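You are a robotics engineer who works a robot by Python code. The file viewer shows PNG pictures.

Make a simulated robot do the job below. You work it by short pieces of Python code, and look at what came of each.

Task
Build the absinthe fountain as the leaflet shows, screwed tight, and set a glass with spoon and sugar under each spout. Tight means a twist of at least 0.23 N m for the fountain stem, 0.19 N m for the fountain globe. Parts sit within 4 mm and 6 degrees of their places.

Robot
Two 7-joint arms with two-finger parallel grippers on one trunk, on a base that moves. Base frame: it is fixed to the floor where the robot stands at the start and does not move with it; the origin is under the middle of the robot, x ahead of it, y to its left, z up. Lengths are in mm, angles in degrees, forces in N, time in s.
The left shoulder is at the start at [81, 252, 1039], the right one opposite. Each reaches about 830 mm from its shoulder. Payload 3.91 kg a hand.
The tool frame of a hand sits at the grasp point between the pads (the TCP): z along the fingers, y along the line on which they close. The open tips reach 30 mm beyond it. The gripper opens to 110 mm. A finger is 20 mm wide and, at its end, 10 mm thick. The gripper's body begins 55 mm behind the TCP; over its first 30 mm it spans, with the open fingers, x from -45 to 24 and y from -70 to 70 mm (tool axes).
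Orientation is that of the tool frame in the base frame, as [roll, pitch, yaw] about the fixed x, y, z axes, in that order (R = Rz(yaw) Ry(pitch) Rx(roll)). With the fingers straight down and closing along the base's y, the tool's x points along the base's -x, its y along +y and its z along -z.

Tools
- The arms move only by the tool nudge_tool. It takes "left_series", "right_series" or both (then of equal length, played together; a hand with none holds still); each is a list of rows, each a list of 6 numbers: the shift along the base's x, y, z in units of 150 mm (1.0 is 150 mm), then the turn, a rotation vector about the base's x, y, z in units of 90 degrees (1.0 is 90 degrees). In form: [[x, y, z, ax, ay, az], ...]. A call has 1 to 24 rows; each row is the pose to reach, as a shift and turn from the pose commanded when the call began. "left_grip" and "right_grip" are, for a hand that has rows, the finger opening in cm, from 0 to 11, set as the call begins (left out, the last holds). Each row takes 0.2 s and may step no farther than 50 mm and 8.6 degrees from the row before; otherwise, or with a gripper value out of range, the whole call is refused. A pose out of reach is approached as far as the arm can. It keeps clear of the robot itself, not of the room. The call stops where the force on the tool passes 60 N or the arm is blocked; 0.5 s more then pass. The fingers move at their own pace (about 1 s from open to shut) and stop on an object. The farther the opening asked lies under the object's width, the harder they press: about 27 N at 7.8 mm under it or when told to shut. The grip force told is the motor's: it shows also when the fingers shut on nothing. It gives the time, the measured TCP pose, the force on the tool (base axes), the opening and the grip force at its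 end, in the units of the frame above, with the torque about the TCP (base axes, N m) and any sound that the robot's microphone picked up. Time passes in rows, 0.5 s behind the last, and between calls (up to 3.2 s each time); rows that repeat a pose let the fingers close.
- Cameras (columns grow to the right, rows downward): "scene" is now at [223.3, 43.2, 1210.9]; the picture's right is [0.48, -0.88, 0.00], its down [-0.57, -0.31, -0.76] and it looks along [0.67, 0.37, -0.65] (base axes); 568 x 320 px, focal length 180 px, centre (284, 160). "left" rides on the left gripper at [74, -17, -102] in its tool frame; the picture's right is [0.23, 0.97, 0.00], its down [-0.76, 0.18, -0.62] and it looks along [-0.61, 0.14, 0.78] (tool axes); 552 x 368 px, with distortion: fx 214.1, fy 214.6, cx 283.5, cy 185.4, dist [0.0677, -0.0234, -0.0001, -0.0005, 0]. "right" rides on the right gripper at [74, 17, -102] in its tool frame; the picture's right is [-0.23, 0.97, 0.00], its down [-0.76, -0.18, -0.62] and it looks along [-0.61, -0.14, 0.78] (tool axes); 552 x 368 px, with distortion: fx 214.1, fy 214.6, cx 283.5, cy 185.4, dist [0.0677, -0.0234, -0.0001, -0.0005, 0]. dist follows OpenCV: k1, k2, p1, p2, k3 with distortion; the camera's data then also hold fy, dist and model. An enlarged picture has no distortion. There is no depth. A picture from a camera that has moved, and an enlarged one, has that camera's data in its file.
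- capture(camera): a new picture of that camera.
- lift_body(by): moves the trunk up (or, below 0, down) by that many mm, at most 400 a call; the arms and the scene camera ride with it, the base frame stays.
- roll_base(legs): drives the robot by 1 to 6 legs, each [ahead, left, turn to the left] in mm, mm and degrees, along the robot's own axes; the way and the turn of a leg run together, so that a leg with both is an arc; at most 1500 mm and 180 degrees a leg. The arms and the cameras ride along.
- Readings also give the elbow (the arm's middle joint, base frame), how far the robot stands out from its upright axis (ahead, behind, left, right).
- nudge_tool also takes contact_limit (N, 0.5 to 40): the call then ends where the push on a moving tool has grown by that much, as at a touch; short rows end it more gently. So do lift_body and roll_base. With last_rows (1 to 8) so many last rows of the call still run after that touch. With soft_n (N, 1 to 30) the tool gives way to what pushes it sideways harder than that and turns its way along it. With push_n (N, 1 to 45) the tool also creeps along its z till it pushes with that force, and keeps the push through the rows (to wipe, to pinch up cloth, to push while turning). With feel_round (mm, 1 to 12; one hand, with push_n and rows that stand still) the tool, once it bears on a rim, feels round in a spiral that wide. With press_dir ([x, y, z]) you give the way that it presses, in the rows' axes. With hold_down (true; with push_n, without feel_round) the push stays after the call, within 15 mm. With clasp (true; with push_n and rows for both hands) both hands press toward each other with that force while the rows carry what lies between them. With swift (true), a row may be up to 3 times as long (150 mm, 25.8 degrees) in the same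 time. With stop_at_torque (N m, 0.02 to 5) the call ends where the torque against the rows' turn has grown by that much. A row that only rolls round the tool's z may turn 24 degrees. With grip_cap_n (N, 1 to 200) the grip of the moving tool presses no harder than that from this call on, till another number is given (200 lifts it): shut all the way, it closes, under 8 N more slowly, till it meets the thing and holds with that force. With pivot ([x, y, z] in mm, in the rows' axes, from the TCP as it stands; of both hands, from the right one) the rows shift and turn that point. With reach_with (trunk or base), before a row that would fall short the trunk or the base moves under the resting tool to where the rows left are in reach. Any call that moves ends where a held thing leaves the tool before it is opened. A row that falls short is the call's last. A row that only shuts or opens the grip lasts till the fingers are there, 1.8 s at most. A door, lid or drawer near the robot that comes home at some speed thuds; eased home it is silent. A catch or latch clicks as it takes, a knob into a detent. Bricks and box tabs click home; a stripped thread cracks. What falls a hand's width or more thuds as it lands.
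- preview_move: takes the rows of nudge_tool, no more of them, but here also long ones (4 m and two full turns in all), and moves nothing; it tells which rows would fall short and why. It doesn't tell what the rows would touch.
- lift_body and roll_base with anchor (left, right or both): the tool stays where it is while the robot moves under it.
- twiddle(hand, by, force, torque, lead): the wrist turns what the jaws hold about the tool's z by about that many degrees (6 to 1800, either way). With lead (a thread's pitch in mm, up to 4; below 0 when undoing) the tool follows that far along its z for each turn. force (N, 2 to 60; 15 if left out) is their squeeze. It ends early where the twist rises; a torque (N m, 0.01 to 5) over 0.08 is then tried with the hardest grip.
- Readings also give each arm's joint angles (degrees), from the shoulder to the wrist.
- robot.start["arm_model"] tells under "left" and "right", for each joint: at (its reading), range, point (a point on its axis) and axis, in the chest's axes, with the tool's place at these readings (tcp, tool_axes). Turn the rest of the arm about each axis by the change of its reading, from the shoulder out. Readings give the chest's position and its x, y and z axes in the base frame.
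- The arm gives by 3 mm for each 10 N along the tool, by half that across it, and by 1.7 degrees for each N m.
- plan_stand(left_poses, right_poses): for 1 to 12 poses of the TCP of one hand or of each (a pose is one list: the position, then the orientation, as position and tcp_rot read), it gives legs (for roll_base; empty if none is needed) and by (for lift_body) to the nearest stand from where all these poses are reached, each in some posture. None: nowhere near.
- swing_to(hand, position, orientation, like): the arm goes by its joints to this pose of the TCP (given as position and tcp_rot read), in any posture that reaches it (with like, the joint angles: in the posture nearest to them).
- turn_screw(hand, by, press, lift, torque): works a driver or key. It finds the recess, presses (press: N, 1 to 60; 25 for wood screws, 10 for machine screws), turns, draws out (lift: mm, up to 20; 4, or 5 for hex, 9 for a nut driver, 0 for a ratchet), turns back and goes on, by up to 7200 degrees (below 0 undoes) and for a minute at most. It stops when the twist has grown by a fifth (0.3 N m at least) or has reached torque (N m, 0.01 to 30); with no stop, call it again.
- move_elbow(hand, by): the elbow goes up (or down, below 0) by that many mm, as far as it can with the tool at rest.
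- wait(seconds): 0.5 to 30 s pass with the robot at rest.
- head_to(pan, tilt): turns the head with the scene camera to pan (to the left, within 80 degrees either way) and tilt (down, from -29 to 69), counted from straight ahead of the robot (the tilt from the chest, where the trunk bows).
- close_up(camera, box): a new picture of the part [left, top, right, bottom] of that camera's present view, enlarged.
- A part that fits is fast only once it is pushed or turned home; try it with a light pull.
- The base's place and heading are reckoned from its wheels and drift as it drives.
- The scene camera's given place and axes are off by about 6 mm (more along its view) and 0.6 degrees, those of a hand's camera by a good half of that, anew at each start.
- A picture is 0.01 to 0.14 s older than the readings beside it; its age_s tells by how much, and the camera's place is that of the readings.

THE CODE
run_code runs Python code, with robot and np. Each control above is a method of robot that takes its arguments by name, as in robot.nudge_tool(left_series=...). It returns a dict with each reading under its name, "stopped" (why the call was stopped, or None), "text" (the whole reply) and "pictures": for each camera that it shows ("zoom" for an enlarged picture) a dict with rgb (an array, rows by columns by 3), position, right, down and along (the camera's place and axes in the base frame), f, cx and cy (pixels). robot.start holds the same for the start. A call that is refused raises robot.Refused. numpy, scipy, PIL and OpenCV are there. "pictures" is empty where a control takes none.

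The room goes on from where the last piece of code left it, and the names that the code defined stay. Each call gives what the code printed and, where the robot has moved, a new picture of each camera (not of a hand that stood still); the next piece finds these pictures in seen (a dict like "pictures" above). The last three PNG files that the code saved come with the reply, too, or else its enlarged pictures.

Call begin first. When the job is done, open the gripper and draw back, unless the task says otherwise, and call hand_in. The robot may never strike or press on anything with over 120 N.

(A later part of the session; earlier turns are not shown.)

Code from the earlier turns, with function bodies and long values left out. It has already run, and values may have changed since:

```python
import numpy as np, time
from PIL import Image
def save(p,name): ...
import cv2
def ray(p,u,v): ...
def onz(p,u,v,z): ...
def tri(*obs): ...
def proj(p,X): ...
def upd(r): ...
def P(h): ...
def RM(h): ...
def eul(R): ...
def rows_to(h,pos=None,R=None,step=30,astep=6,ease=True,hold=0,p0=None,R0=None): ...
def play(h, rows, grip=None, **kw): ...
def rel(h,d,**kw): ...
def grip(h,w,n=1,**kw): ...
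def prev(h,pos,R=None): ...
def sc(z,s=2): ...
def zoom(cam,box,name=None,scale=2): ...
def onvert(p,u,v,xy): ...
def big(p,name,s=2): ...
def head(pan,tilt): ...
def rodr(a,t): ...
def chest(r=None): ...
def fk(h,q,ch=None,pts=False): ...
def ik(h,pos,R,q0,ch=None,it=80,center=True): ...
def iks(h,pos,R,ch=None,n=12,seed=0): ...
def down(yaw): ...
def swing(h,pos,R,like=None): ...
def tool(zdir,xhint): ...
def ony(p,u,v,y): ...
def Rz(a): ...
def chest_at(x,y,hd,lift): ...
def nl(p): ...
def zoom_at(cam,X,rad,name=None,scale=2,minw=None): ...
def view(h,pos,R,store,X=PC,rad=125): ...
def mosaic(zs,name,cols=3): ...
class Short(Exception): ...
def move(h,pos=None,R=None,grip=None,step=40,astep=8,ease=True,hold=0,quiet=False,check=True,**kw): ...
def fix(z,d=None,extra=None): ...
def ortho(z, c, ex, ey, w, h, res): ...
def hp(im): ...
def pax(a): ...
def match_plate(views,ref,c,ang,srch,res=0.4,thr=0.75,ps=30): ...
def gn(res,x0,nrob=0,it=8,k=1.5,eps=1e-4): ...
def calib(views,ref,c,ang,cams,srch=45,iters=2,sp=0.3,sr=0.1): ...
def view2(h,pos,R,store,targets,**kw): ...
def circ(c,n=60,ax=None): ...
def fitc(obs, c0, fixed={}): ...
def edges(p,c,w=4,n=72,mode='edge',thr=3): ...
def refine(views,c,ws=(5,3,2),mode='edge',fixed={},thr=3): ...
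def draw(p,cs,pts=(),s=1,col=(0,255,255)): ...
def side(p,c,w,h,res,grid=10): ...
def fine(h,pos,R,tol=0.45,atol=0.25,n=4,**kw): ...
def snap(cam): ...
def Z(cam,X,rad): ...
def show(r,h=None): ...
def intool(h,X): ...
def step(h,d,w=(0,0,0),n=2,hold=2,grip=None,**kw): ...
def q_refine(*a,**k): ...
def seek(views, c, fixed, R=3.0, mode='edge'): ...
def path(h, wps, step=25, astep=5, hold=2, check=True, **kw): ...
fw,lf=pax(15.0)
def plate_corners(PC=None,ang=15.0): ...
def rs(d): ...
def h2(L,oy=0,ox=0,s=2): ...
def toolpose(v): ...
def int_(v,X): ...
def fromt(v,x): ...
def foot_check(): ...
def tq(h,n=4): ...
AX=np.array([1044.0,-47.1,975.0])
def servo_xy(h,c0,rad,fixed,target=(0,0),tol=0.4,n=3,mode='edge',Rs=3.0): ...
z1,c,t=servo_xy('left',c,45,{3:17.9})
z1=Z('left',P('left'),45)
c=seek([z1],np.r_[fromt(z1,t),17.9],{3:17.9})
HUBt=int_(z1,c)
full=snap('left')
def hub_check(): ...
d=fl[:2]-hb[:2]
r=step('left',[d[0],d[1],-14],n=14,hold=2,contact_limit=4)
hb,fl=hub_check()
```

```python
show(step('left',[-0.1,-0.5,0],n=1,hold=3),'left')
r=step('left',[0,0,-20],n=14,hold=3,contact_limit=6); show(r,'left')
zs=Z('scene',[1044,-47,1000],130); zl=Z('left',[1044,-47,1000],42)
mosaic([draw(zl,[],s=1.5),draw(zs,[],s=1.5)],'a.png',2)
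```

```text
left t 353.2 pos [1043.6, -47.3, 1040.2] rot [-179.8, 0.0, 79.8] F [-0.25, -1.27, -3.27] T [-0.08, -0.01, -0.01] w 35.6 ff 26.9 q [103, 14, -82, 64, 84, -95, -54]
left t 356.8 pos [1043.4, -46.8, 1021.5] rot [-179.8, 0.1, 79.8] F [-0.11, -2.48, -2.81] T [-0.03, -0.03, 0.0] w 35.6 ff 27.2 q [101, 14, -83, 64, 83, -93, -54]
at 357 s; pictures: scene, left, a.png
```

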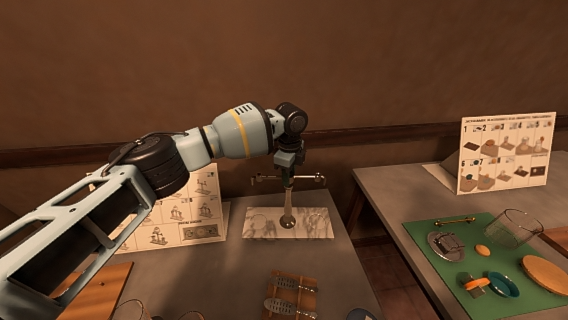

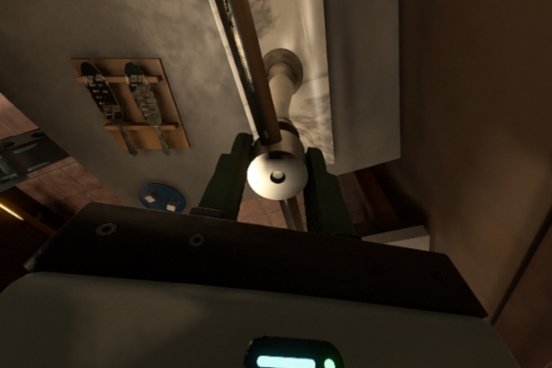

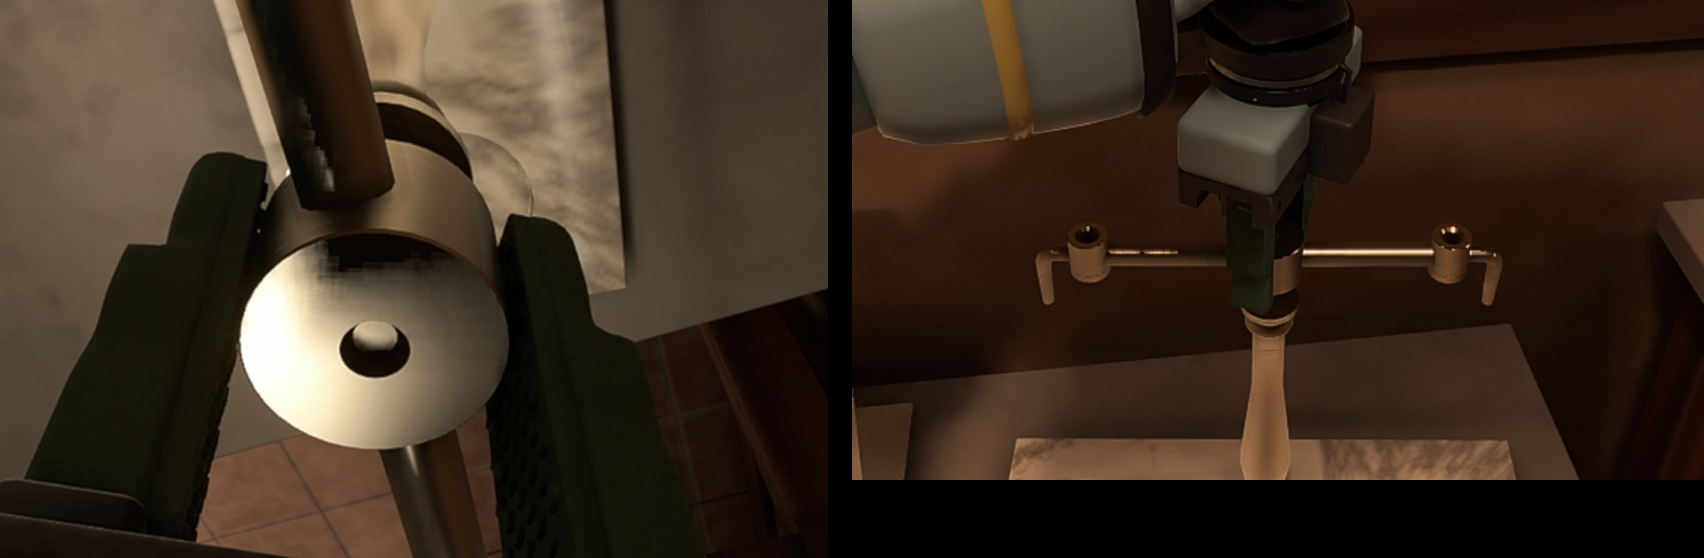

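```python
show(step('left',[0,-0.8,0],n=1,hold=2),'left')
r=step('left',[0,0,-25],n=20,hold=0,contact_limit=7); show(r,'left')
show(upd(robot.wait(seconds=0.6)),'left')
zs=Z('scene',[1044,-47,1000],130); zl=Z('left',[1044,-47,1000],42)
mosaic([draw(zl,[],s=1.5),draw(zs,[np.r_[(AX+lf*s_*95.5)[:2],1001,10] for s_ in (1,-1)],s=1.5)],'a.png',2)
```

```text
left t 357.5 pos [1043.4, -46.9, 1021.5] rot [-179.8, 0.0, 79.8] F [-0.55, -1.11, -2.47] T [-0.03, 0.0, -0.01] w 35.6 ff 27.2 q [101, 14, -83, 64, 83, -93, -54]
left t 362.1 pos [1043.1, -48.6, 1001.9] rot [-179.8, 0.0, 79.8] F [0.9, -0.2, -1.6] T [0.0, -0.03, 0.03] w 35.6 ff 27.6 q [99, 14, -83, 63, 82, -92, -54]
  STOP: stopped in row 20 (left hand): the force on the tool changed by as much as was asked; the commanded pose now lies on the row's line, as far along as the tool got {'stopped in row 20 (left hand)': "the force on the tool changed by as much as was asked; the commanded pose now lies on the row's line, as far along as the tool got"}
left t 362.7 pos [1043.2, -48.5, 1002.0] rot [-179.8, 0.0, 79.8] F [-0.18, -0.32, -2.46] T [-0.01, -0.01, -0.01] w 35.6 ff 27.0 q [99, 14, -83, 63, 82, -92, -54]
at 363 s; pictures: scene, left, a.png
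```

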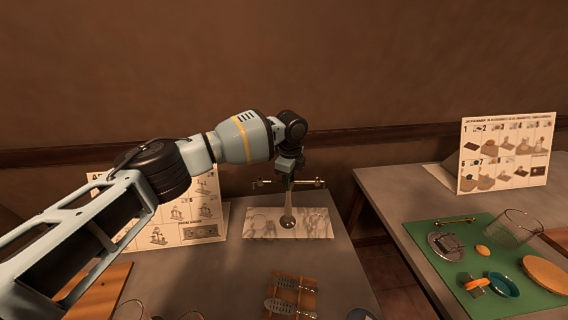

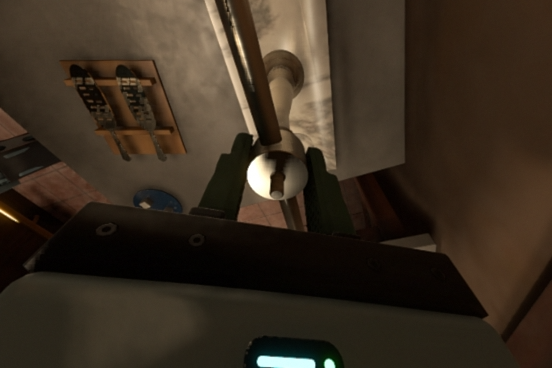

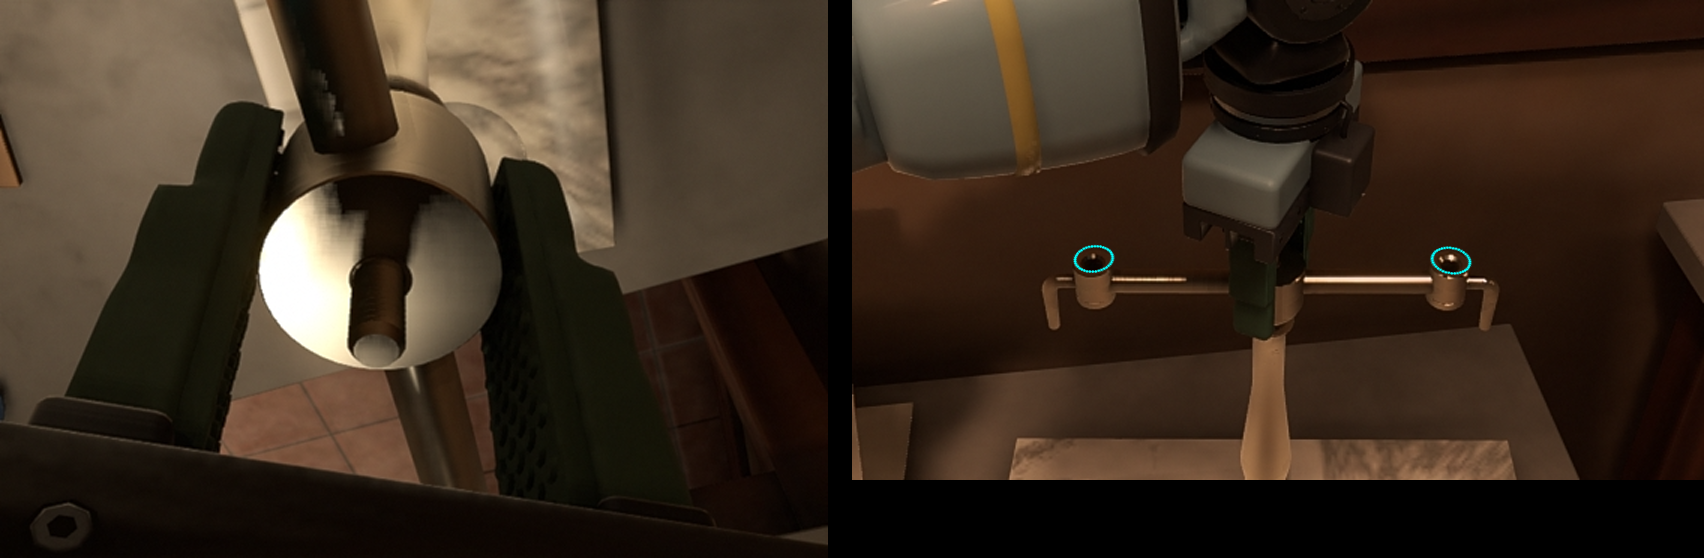

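```python
show(step('left',[0,0,-1.2],n=1,hold=3),'left')
grip('left',65,n=2)
move('left',P('left')+[0,0,75],down(79.8),step=20,quiet=True)
VT=[]
TT={'L':(AX+lf*95.5+[0,0,26],28),'R':(AX-lf*95.5+[0,0,26],28),'H':(AX+[0,0,26],32),'all':(AX,150)}
view2('left',[1020,-53,1110],down(195),VT,TT)
view2('left',[1000,40,1090],down(195),VT,TT)
view2('left',[1040,-140,1080],down(195),VT,TT)
TLp=seek([VT[i]['L'] for i in (0,1)],np.r_[(AX+lf*95.5)[:2],1001,10.2],{}); TRp=seek([VT[i]['R'] for i in (0,2)],np.r_[(AX-lf*95.5)[:2],1001,10.2],{})
HBp=seek([VT[i]['H'] for i in (0,1,2)],np.r_[AX[:2],1001,17.9],{})
print(TLp,TRp,HBp,np.degrees(np.arctan2(*(TLp-TRp)[1::-1])),np.linalg.norm(TLp[:2]-TRp[:2]))
mosaic([draw(VT[i][k],[TLp,TRp,HBp]) for i,k in [(0,'all'),(0,'L'),(1,'L'),(0,'R'),(2,'R'),(0,'H')]],'a.png',3)
```

```text
left t 363.6 pos [1043.2, -48.5, 1001.9] rot [-179.8, 0.1, 79.8] F [-0.2, 0.63, -0.42] T [-0.07, -0.02, 0.02] w 35.6 ff 26.8 q [99, 14, -83, 63, 82, -92, -54]
left t 364.6 pos [1043.3, -47.1, 999.9] rot [-179.7, 0.2, 79.2] F [-0.13, -0.13, -0.13] T [-0.02, 0.0, 0.04] w 65.5 ff 0.0 q [99, 14, -83, 63, 82, -92, -55]
[1020.   -54.3 1112.2] [ 179.7    0.  -165.2] [106, 15, -76, 69, 85, -104, 65]
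[1001.2   40.2 1089. ] [-179.6    0.2 -164.8] [102, 30, -75, 82, 85, -102, 63]
[1040.6 -141.2 1078.1] [ 179.8   -0.4 -165.2] [105, -1, -77, 51, 81, -100, 63]
[1017.34   44.53 1001.76   10.11] [1067.56 -137.51 1001.8    10.37] [1041.71  -46.82 1001.24   17.89] 105.42123563271156 188.84473385001905
at 376 s; pictures: scene, left, a.png
```

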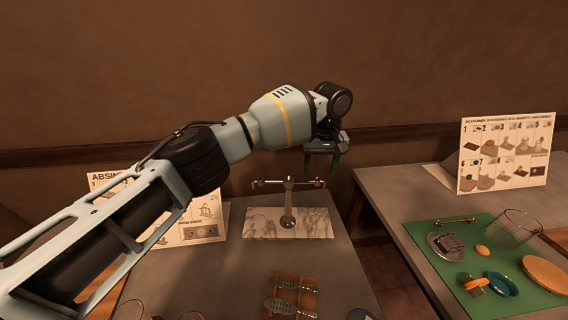

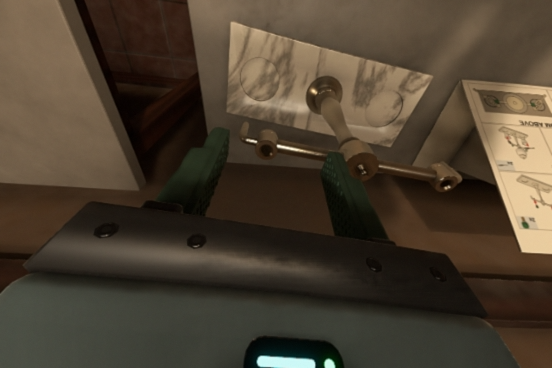

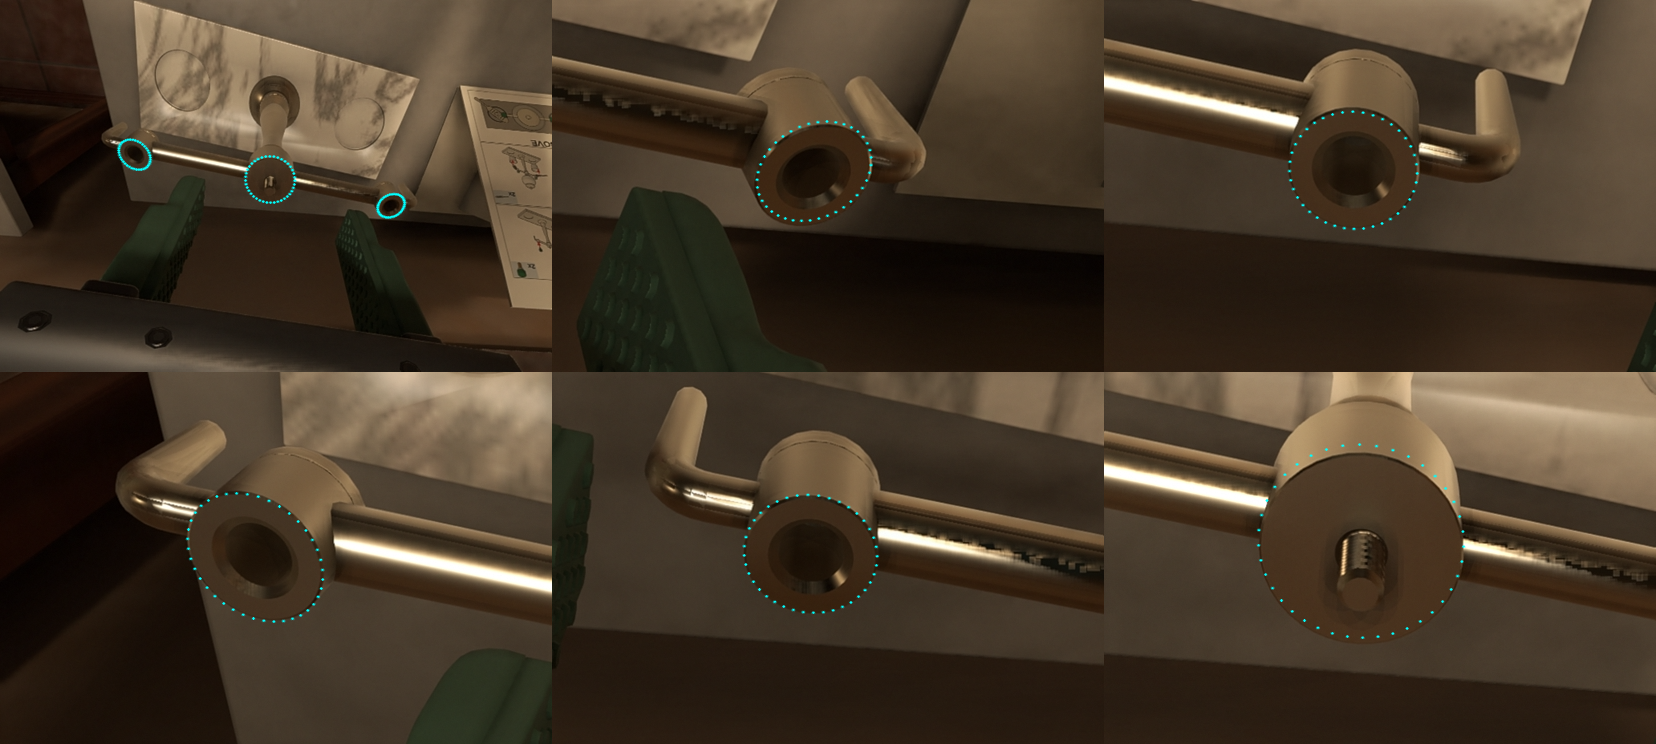

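```python
for p in ([490,349,810],[458,410,810],[405,535,815]):
  print(p)
  for yaw in (120,195):
    q,e,m=ik('left',np.array(p,float),down(yaw),[95,128,-115,105,88,-55,-100]); print('  ',yaw,q.round(),round(e,1),round(m))
path('left',[([960,-30,1100],down(190)),([780,190,1060],down(180)),([620,400,1000],down(160))],step=35,astep=7)
VK=[]
TK={'k1':([490,349,785],32),'k2':([458,410,785],32),'lid':([405,535,780],55)}
view2('left',[520,420,930],down(130),VK,TK)
view2('left',[470,420,900],down(100),VK,TK)
view2('left',[440,440,920],down(180),VK,TK)
mosaic([v[k] for v in VK for k in ('k1','k2','full')],'a.png',3)
```

```text
[490, 349, 810]
   120 [ 17. 109. -86. 126.  15. -17.  14.] 0.0 18
   195 [ 22. 109. -90. 126.  19. -18.  83.] 0.0 18
[458, 410, 810]
   120 [  28.  110. -100.  115.   36.   -6.  -12.] 0.0 29
   195 [  29.  111. -100.  115.   39.   -6.   60.] 0.0 29
[405, 535, 815]
   120 [ 101.  128. -131.   86.   98.  -45. -109.] 0.0 16
   195 [  98.  126. -132.   86.  101.  -43.  -34.] 0.0 15
left t 381.5 pos [619.2, 403.1, 1002.2] rot [-179.9, 0.2, 159.9] F [-0.13, -0.22, 0.09] T [0.01, 0.0, 0.02] w 65.5 ff 0.1 q [91, 122, -88, 125, 90, -76, -20]
[518.4 417.8 929.3] [179.9   0.1 130.1] [90, 133, -106, 124, 84, -60, -62]
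[472.8 420.5 901. ] [179.9  -0.1  99.9] [88, 137, -114, 122, 81, -53, -98]
[440.1 439.5 919.3] [-179.8    0.1  179.9] [79, 140, -111, 119, 92, -47, -29]
at 390 s; pictures: scene, left, a.png
```

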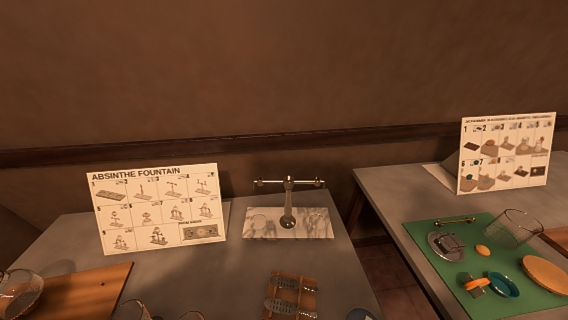

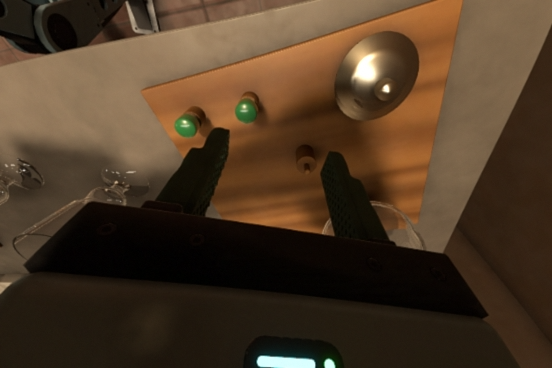

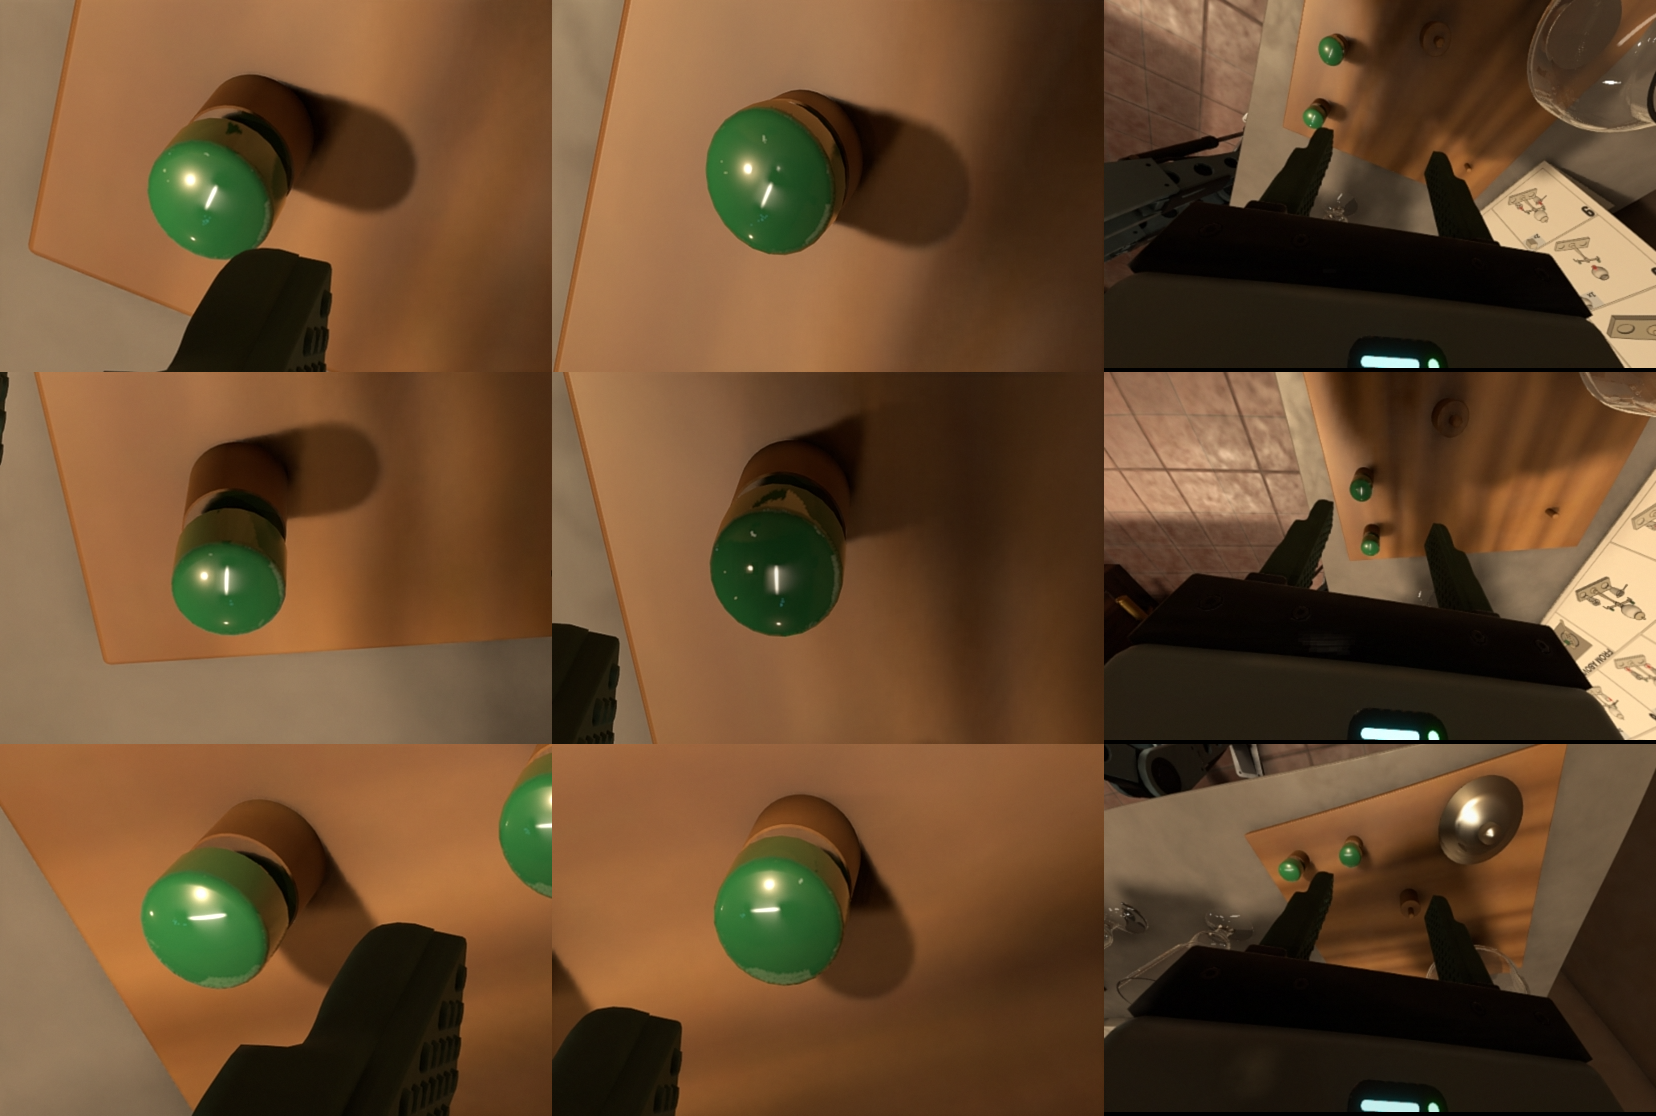

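```python
K1,e=fitc([(VK[0]['k1'],[(148,188),(165,235),(220,259),(271,215),(200,140)]),(VK[1]['k1'],[(172,212),(228,262),(284,215),(228,171)]),(VK[2]['k1'],[(142,172),(215,245),(266,195),(195,127),(165,222)])],[490,349,790,11]); print(K1,e)
K2,e=fitc([(VK[0]['k2'],[(154,170),(225,254),(281,190),(210,108)]),(VK[1]['k2'],[(158,197),(226,263),(291,200),(226,138)]),(VK[2]['k2'],[(162,170),(228,241),(290,182),(228,114)])],[458,410,790,11]); print(K2,e)
K1=refine([v['k1'] for v in VK],K1,ws=(3,2)); K2=refine([v['k2'] for v in VK],K2,ws=(3,2))
# sleeve top, sleeve foot, knob lower edge
def zof(v,uv,c,r): 
    return fitc([(v,uv)],[c[0],c[1],770,r],{0:c[0],1:c[1],3:r})[0][2]
for r_ in (11,12):
    print(r_,'sleeve foot',zof(VK[1]['k1'],[(238,69)],K1,r_),'sleeve top',zof(VK[1]['k1'],[(234,116)],K1,r_),'knob low',zof(VK[1]['k1'],[(230,137)],K1,r_))
LIDc=[(VK[2]['lid'])]
mosaic([draw(v[k],[K1,K2]) for v in VK for k in ('k1','k2','lid')],'a.png',3)
Image.fromarray(side(VK[1]['k1'],np.r_[K1[:2],775],50,80,0.12)).save('b.png')
```

```text
[487.01 344.69 793.71  11.33] 0.21682758415987125
[455.07 407.27 793.31  11.31] 0.1728272618204549
circle [487.16 344.6  793.51  11.39] err 0.078 [57, 24, 69]
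circle [455.03 407.28 793.59  11.38] err 0.099 [70, 23, 62]
11 sleeve foot 713.2718254067979 sleeve top 771.3194061238437 knob low 779.4364912067228
12 sleeve foot 711.4889022706456 sleeve top 772.9569869520415 knob low 781.0227943650239
at 390 s; pictures: a.png, b.png
```

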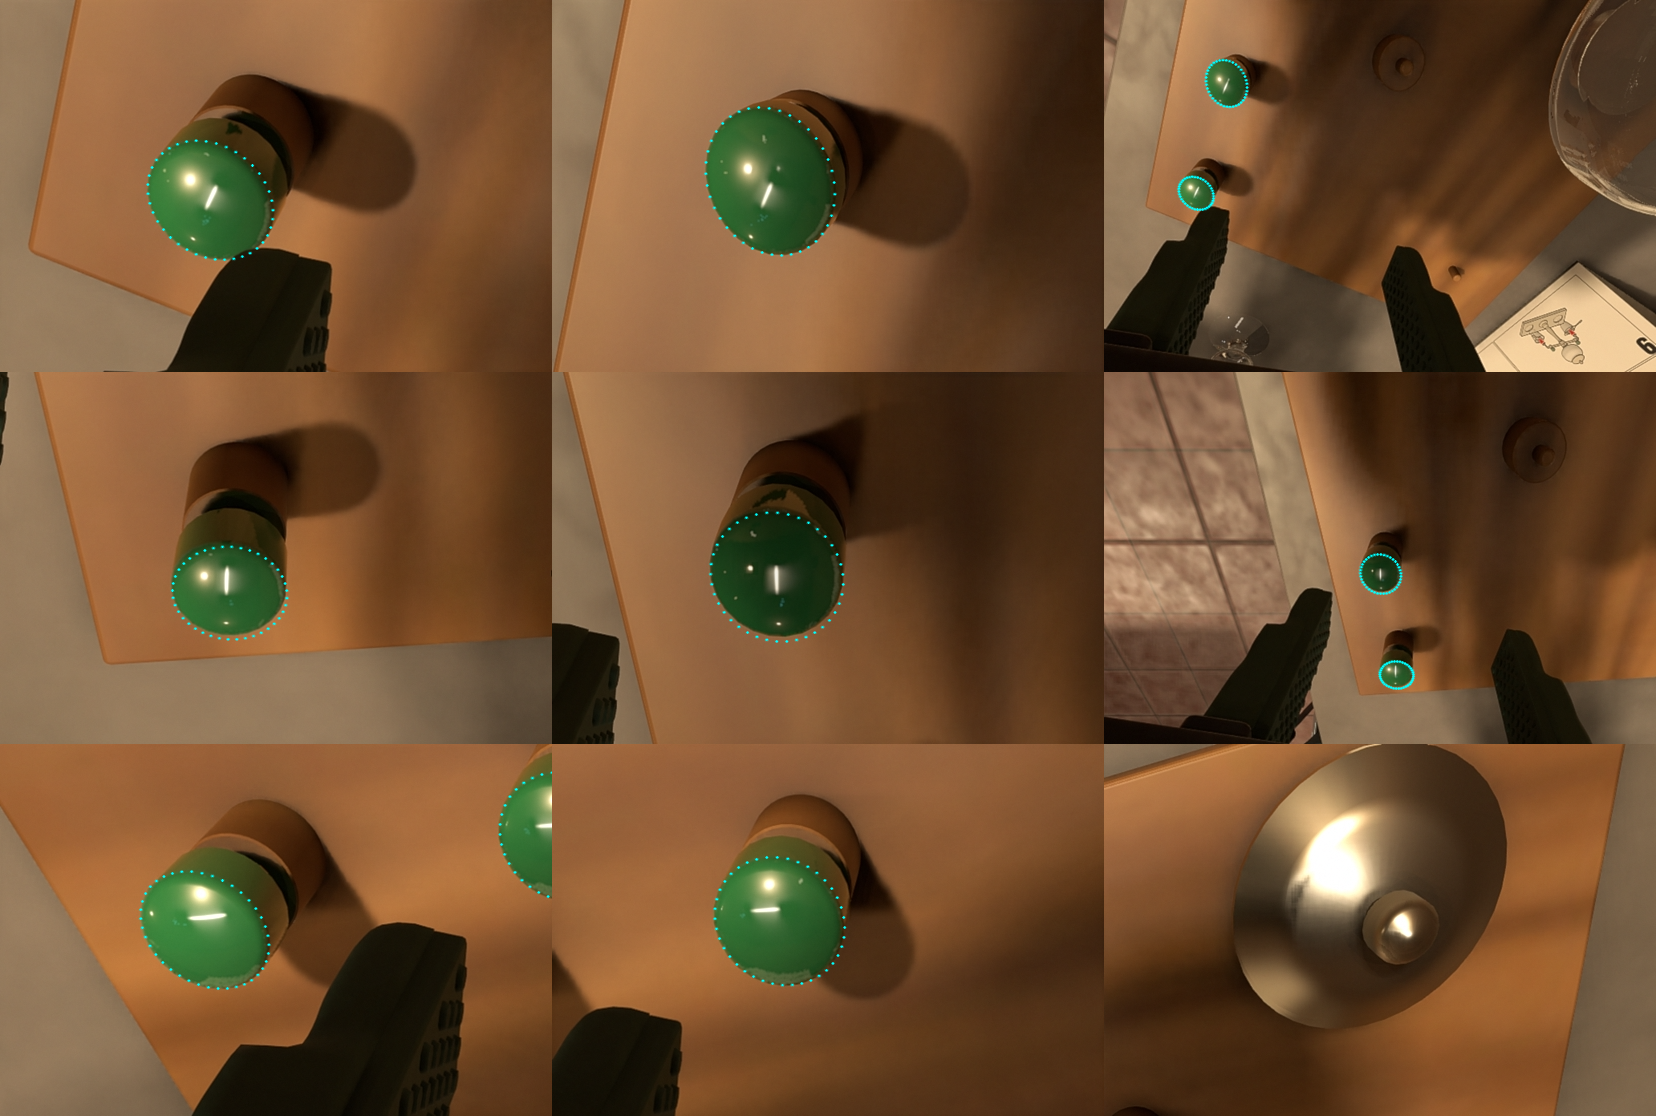

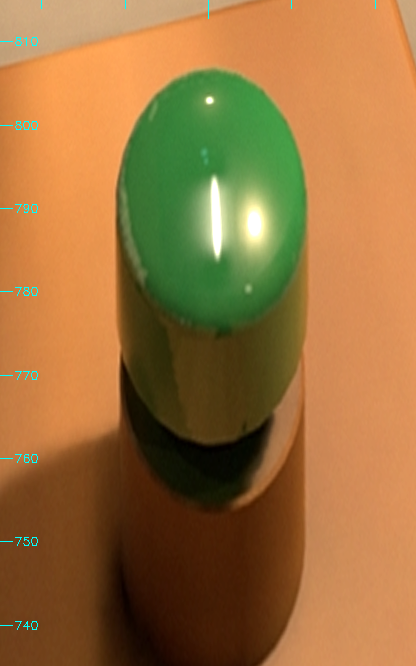

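```python
def pick_key(K,yaw):
    move('left',[K[0],K[1],860],down(yaw),grip=46,hold=2,step=25)
    z1,c,t=servo_xy('left',K,28,{3:11.39,2:793.55},tol=0.8,n=1)
    show(step('left',[0,0,-(t[2]-13.5)],n=8,hold=3,contact_limit=5),'left')
    z1,c,t=servo_xy('left',c,36,{3:11.39,2:793.55},tol=0.5,n=2)
    mosaic([draw(z1,[c],s=2)],'a.png',1); return c,t
c,t=pick_key(K2,160)
```

```text
left t 391.7 pos [454.8, 409.0, 860.7] rot [180.0, 0.0, 160.3] F [0.19, -0.29, -0.06] T [0.02, -0.01, 0.02] w 46.5 ff 0.1 q [81, 132, -121, 121, 77, -39, -33]
circle [455.84 407.21 793.55  11.39] in tool [-0.56 -1.32 66.11]
circle [455.19 407.72 793.55  11.39] in tool [-1.17  0.08 67.06]
left t 395.7 pos [454.4, 406.7, 806.8] rot [180.0, 0.0, 160.3] F [0.3, -0.06, -0.01] T [0.05, -0.02, 0.03] w 46.5 ff 0.0 q [88, 125, -133, 115, 70, -34, -27]
circle [455.23 407.93 793.55  11.39] in tool [-1.36  0.64 13.16]
circle [454.99 408.01 793.55  11.39] in tool [ 0.14 -0.21 12.85]
at 397 s; pictures: scene, left, a.png
```

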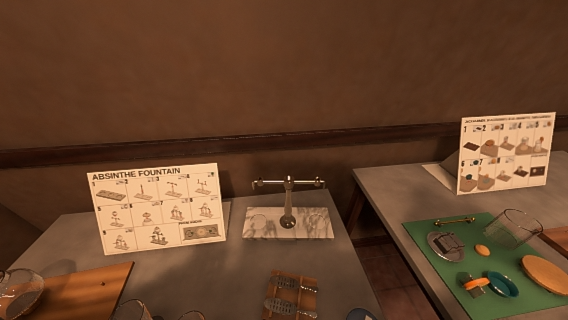

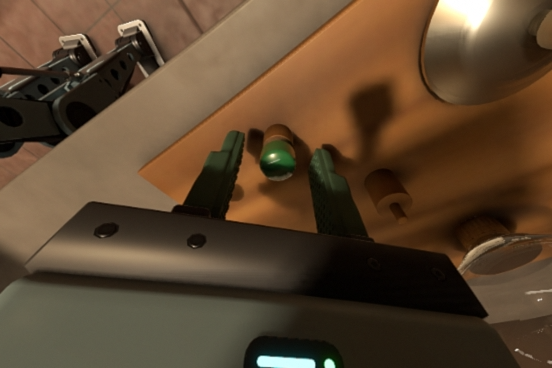

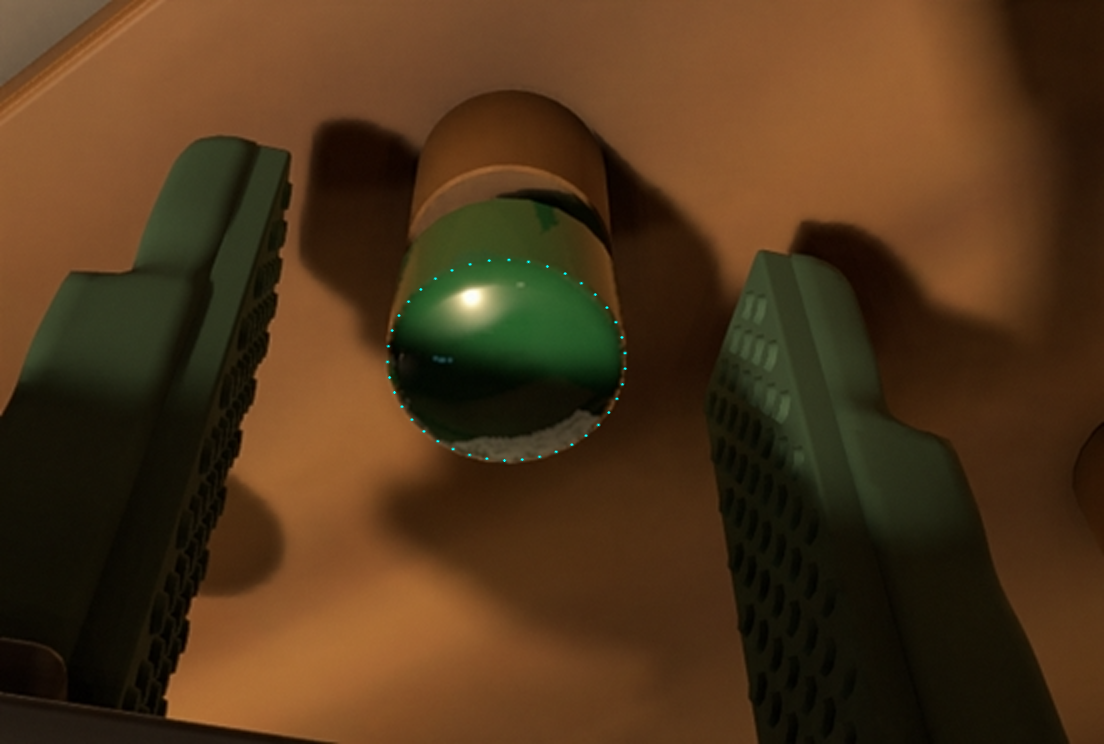

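```python
grip('left',30); grip('left',0,n=2)
show(step('left',[0,0,8],n=4,hold=3),'left')
show(step('left',[0,0,30],n=6,hold=3),'left')
z1=Z('left',P('left')-[0,0,20],36); c=seek([z1],np.r_[fromt(z1,t),11.39],{3:11.39}); KT=int_(z1,c); print(KT)
path('left',[([470,410,960],down(160)),([620,400,1030],down(170)),([780,190,1080],down(190))],step=30,astep=7)
path('left',[([930,40,1100],down(195)),([1017.8,44.7,1095],down(195))],step=30,astep=7)
z2=Z('left',[1018,45,1030],45); zs=Z('scene',[1018,45,1040],60)
mosaic([draw(z1,[c]),z2,zs],'a.png',3)
```

```text
left t 397.4 pos [456.5, 406.5, 807.0] rot [180.0, 0.0, 160.3] F [-0.14, -0.11, 0.05] T [0.02, 0.03, -0.01] w 30.5 ff 0.1 q [88, 125, -132, 115, 70, -34, -27]
left t 398.2 pos [456.4, 406.6, 807.0] rot [180.0, 0.0, 160.3] F [0.01, 0.03, -0.13] T [0.04, 0.0, -0.02] w 21.3 ff 26.7 q [88, 125, -132, 115, 70, -34, -27]
left t 399.7 pos [455.3, 406.2, 813.6] rot [180.0, 0.0, 160.3] F [0.27, 0.19, -0.06] T [-0.01, -0.03, -0.01] w 21.3 ff 26.5 q [86, 126, -131, 116, 71, -34, -27]
left t 401.6 pos [455.8, 406.4, 843.8] rot [180.0, 0.0, 160.3] F [0.29, -0.15, -0.11] T [0.01, 0.0, -0.02] w 21.3 ff 27.2 q [83, 130, -124, 119, 75, -38, -31]
[ 0.35 -0.01 12.21]
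left t 406.5 pos [780.5, 190.5, 1079.6] rot [180.0, -0.1, -170.3] F [0.19, 0.07, 0.12] T [-0.02, 0.02, -0.01] w 21.3 ff 27.0 q [71, 73, -42, 131, 93, -108, 61]
left t 409.8 pos [1018.0, 43.7, 1094.7] rot [179.9, 0.0, -164.8] F [0.52, 0.02, -0.34] T [0.01, 0.01, 0.01] w 21.3 ff 26.8 q [106, 28, -78, 76, 87, -101, 59]
at 410 s; pictures: scene, left, a.png
```

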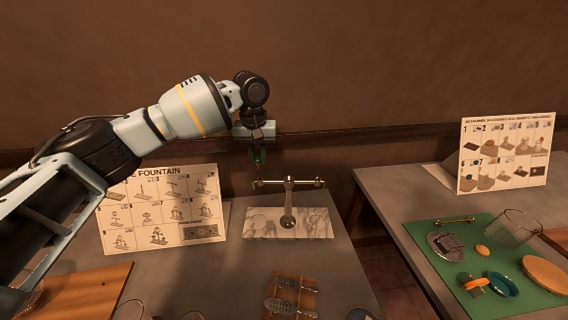

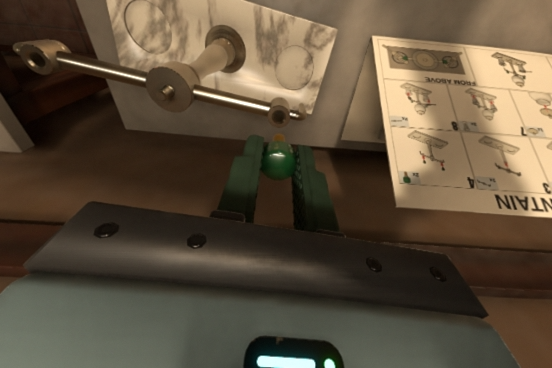

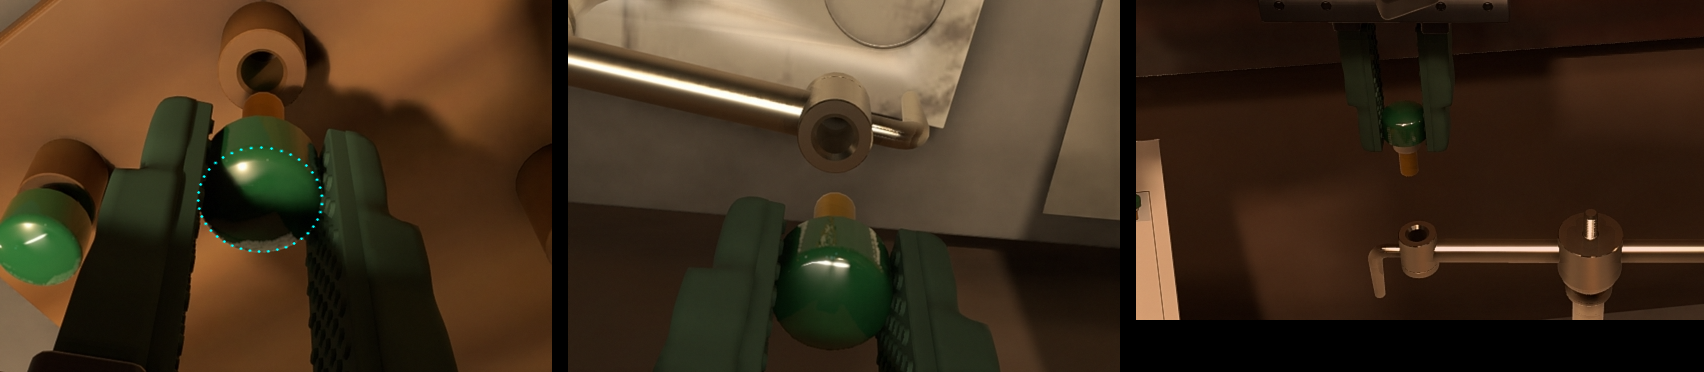

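```python
def upz(z,s=2): 
    return draw(z,[],s=s)
move('left',[1017.8,44.7,1072],down(195),step=10,hold=3)
z2=Z('left',[1018,45,1015],24); zs=Z('scene',[1018,45,1020],30)
tp=seek([z2],TLp,{3:10.2,2:1001.5}); print(tp,int_(z2,tp))
tip=fromt(z2,[0.35,0,51.5])
mosaic([draw(z2,[tp,np.r_[tip,4.5]],s=2),draw(zs,[],[tip,tp[:3]],s=2)],'a.png',1)
```

```text
left t 411.3 pos [1015.9, 48.3, 1072.5] rot [179.9, 0.0, -164.8] F [-0.1, 0.27, -0.3] T [0.0, -0.01, -0.01] w 21.3 ff 26.8 q [104, 30, -80, 77, 87, -99, 60]
[1017.94   45.22 1001.5    10.2 ] [-0.4  -2.7  70.73]
at 411 s; pictures: scene, left, a.png
```

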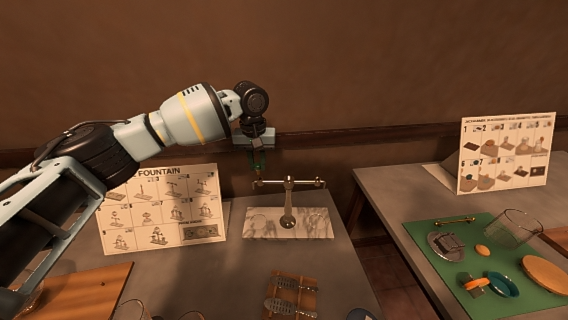

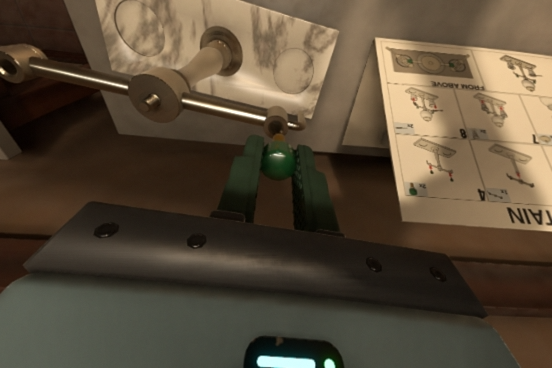

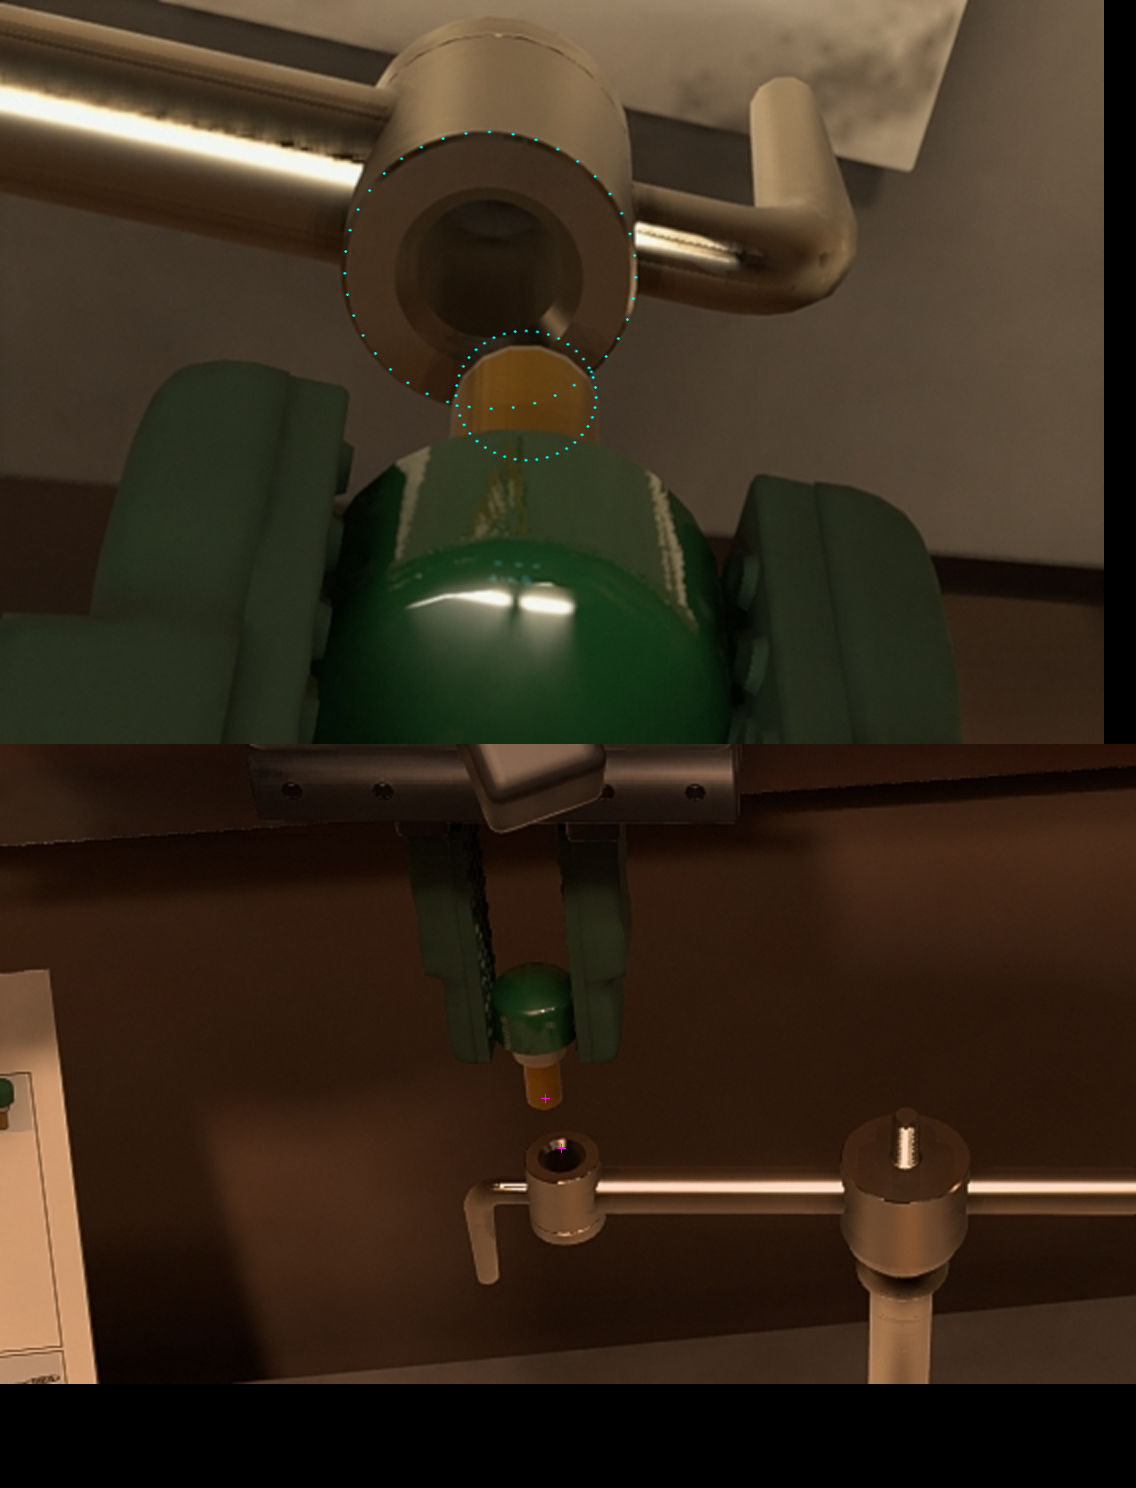

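```python
tp=seek([z2],TLp,{3:10.2,2:1001.5}); t_=int_(z2,tp)
step('left',RM('left').apply([t_[0]-0.35,t_[1],0])*[1,1,0],n=2,hold=3)
z2,tp,t_=servo_xy('left',tp,24,{3:10.2,2:1001.5},target=(0.35,0),tol=0.5,n=2,Rs=2)
r=step('left',[0,0,-(t_[2]-51)],n=6,hold=2,contact_limit=4); show(r,'left')
r=step('left',[0,0,-20],n=20,hold=0,contact_limit=4); show(r,'left')
show(upd(robot.wait(seconds=0.6)),'left')
z2=Z('left',[1018,45,1015],24); zs=Z('scene',[1018,45,1020],30)
mosaic([z2,cv2.resize(zs['rgb'][90:270,190:380],None,fx=3,fy=3,interpolation=cv2.INTER_CUBIC)],'a.png',2)
```

```text
circle [1018.62   46.35 1001.5    10.2 ] in tool [-1.03  0.41 72.26]
circle [1017.27   45.68 1001.5    10.2 ] in tool [ 0.61  0.28 72.03]
left t 415.3 pos [1019.5, 44.4, 1052.7] rot [179.9, 0.0, -164.8] F [-0.04, -0.25, -0.32] T [-0.01, 0.0, -0.03] w 21.3 ff 26.7 q [102, 29, -81, 77, 85, -97, 59]
left t 419.7 pos [1019.0, 44.3, 1032.2] rot [179.9, 0.0, -164.8] F [0.1, 0.7, 0.1] T [-0.02, -0.01, -0.03] w 21.3 ff 27.2 q [100, 29, -81, 77, 84, -95, 59]
left t 420.3 pos [1019.0, 44.4, 1032.1] rot [179.9, 0.0, -164.8] F [0.45, 0.33, 0.41] T [0.0, -0.01, -0.01] w 21.3 ff 26.6 q [100, 29, -81, 77, 84, -95, 59]
at 420 s; pictures: scene, left, a.png
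```

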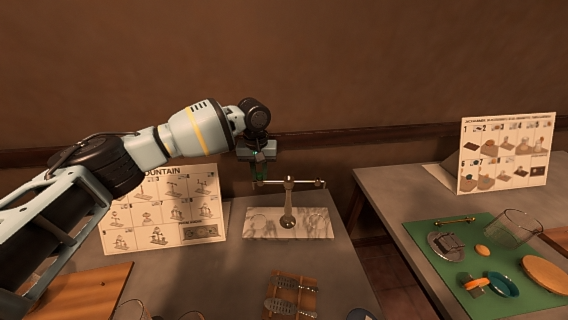

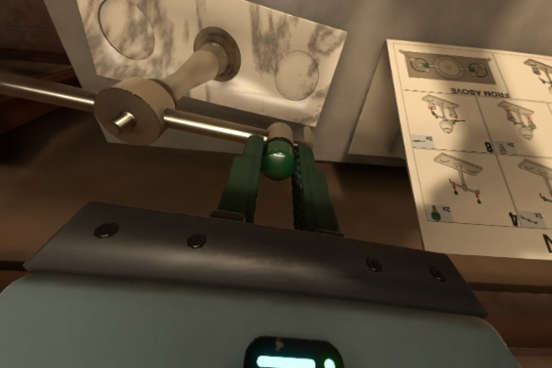

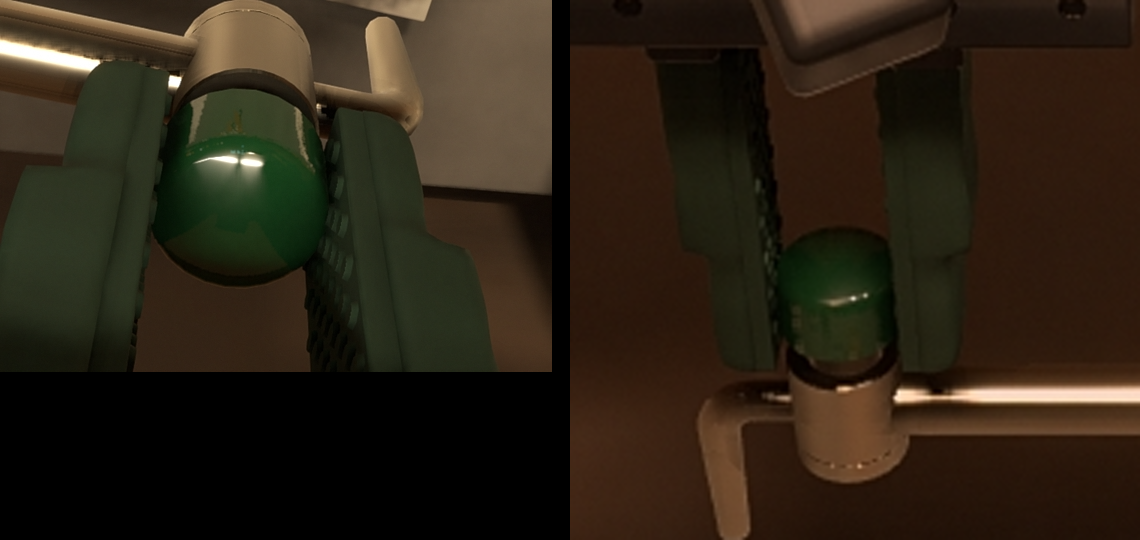

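```python
for i in range(6):
    r=step('left',[0,0,-1.0],n=1,hold=3); show(r,'left')
    if r['left_mean force'][2]>5: break
z2=Z('left',[1018,45,1015],24); zs=Z('scene',[1018,45,1020],30)
mosaic([z2,cv2.resize(zs['rgb'][90:270,190:380],None,fx=3,fy=3,interpolation=cv2.INTER_CUBIC)],'a.png',2)
```

```text
left t 421.2 pos [1018.9, 44.2, 1031.6] rot [179.9, 0.0, -164.8] F [-0.2, 1.01, 0.7] T [0.02, 0.0, 0.0] w 21.3 ff 27.0 q [100, 29, -81, 77, 84, -95, 59]
left t 422.1 pos [1019.1, 44.2, 1030.6] rot [179.9, 0.0, -164.8] F [-0.5, 0.73, 0.63] T [0.02, -0.02, -0.02] w 21.3 ff 26.6 q [100, 29, -81, 77, 84, -95, 59]
left t 423.0 pos [1018.8, 44.7, 1029.3] rot [179.9, 0.0, -164.8] F [-0.12, 0.42, 1.0] T [0.01, 0.01, -0.03] w 21.3 ff 27.0 q [100, 29, -81, 77, 84, -95, 59]
left t 423.9 pos [1018.6, 44.7, 1028.8] rot [179.9, 0.0, -164.8] F [-0.15, 0.35, 1.39] T [0.03, 0.02, -0.02] w 21.3 ff 27.4 q [100, 29, -81, 77, 84, -95, 59]
left t 424.8 pos [1019.4, 45.2, 1029.2] rot [-179.8, 0.0, -164.8] F [-0.56, 0.64, 2.89] T [-0.13, -0.04, -0.01] w 21.3 ff 26.1 q [100, 29, -81, 77, 84, -95, 59]
  STOP: None {'heard': 'snap'}
left t 425.7 pos [1018.9, 45.1, 1029.1] rot [-179.7, 0.1, -164.8] F [0.17, 2.91, 4.63] T [-0.14, -0.06, 0.05] w 21.3 ff 27.1 q [100, 29, -81, 77, 84, -94, 59]
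at 426 s; pictures: scene, left, a.png
```

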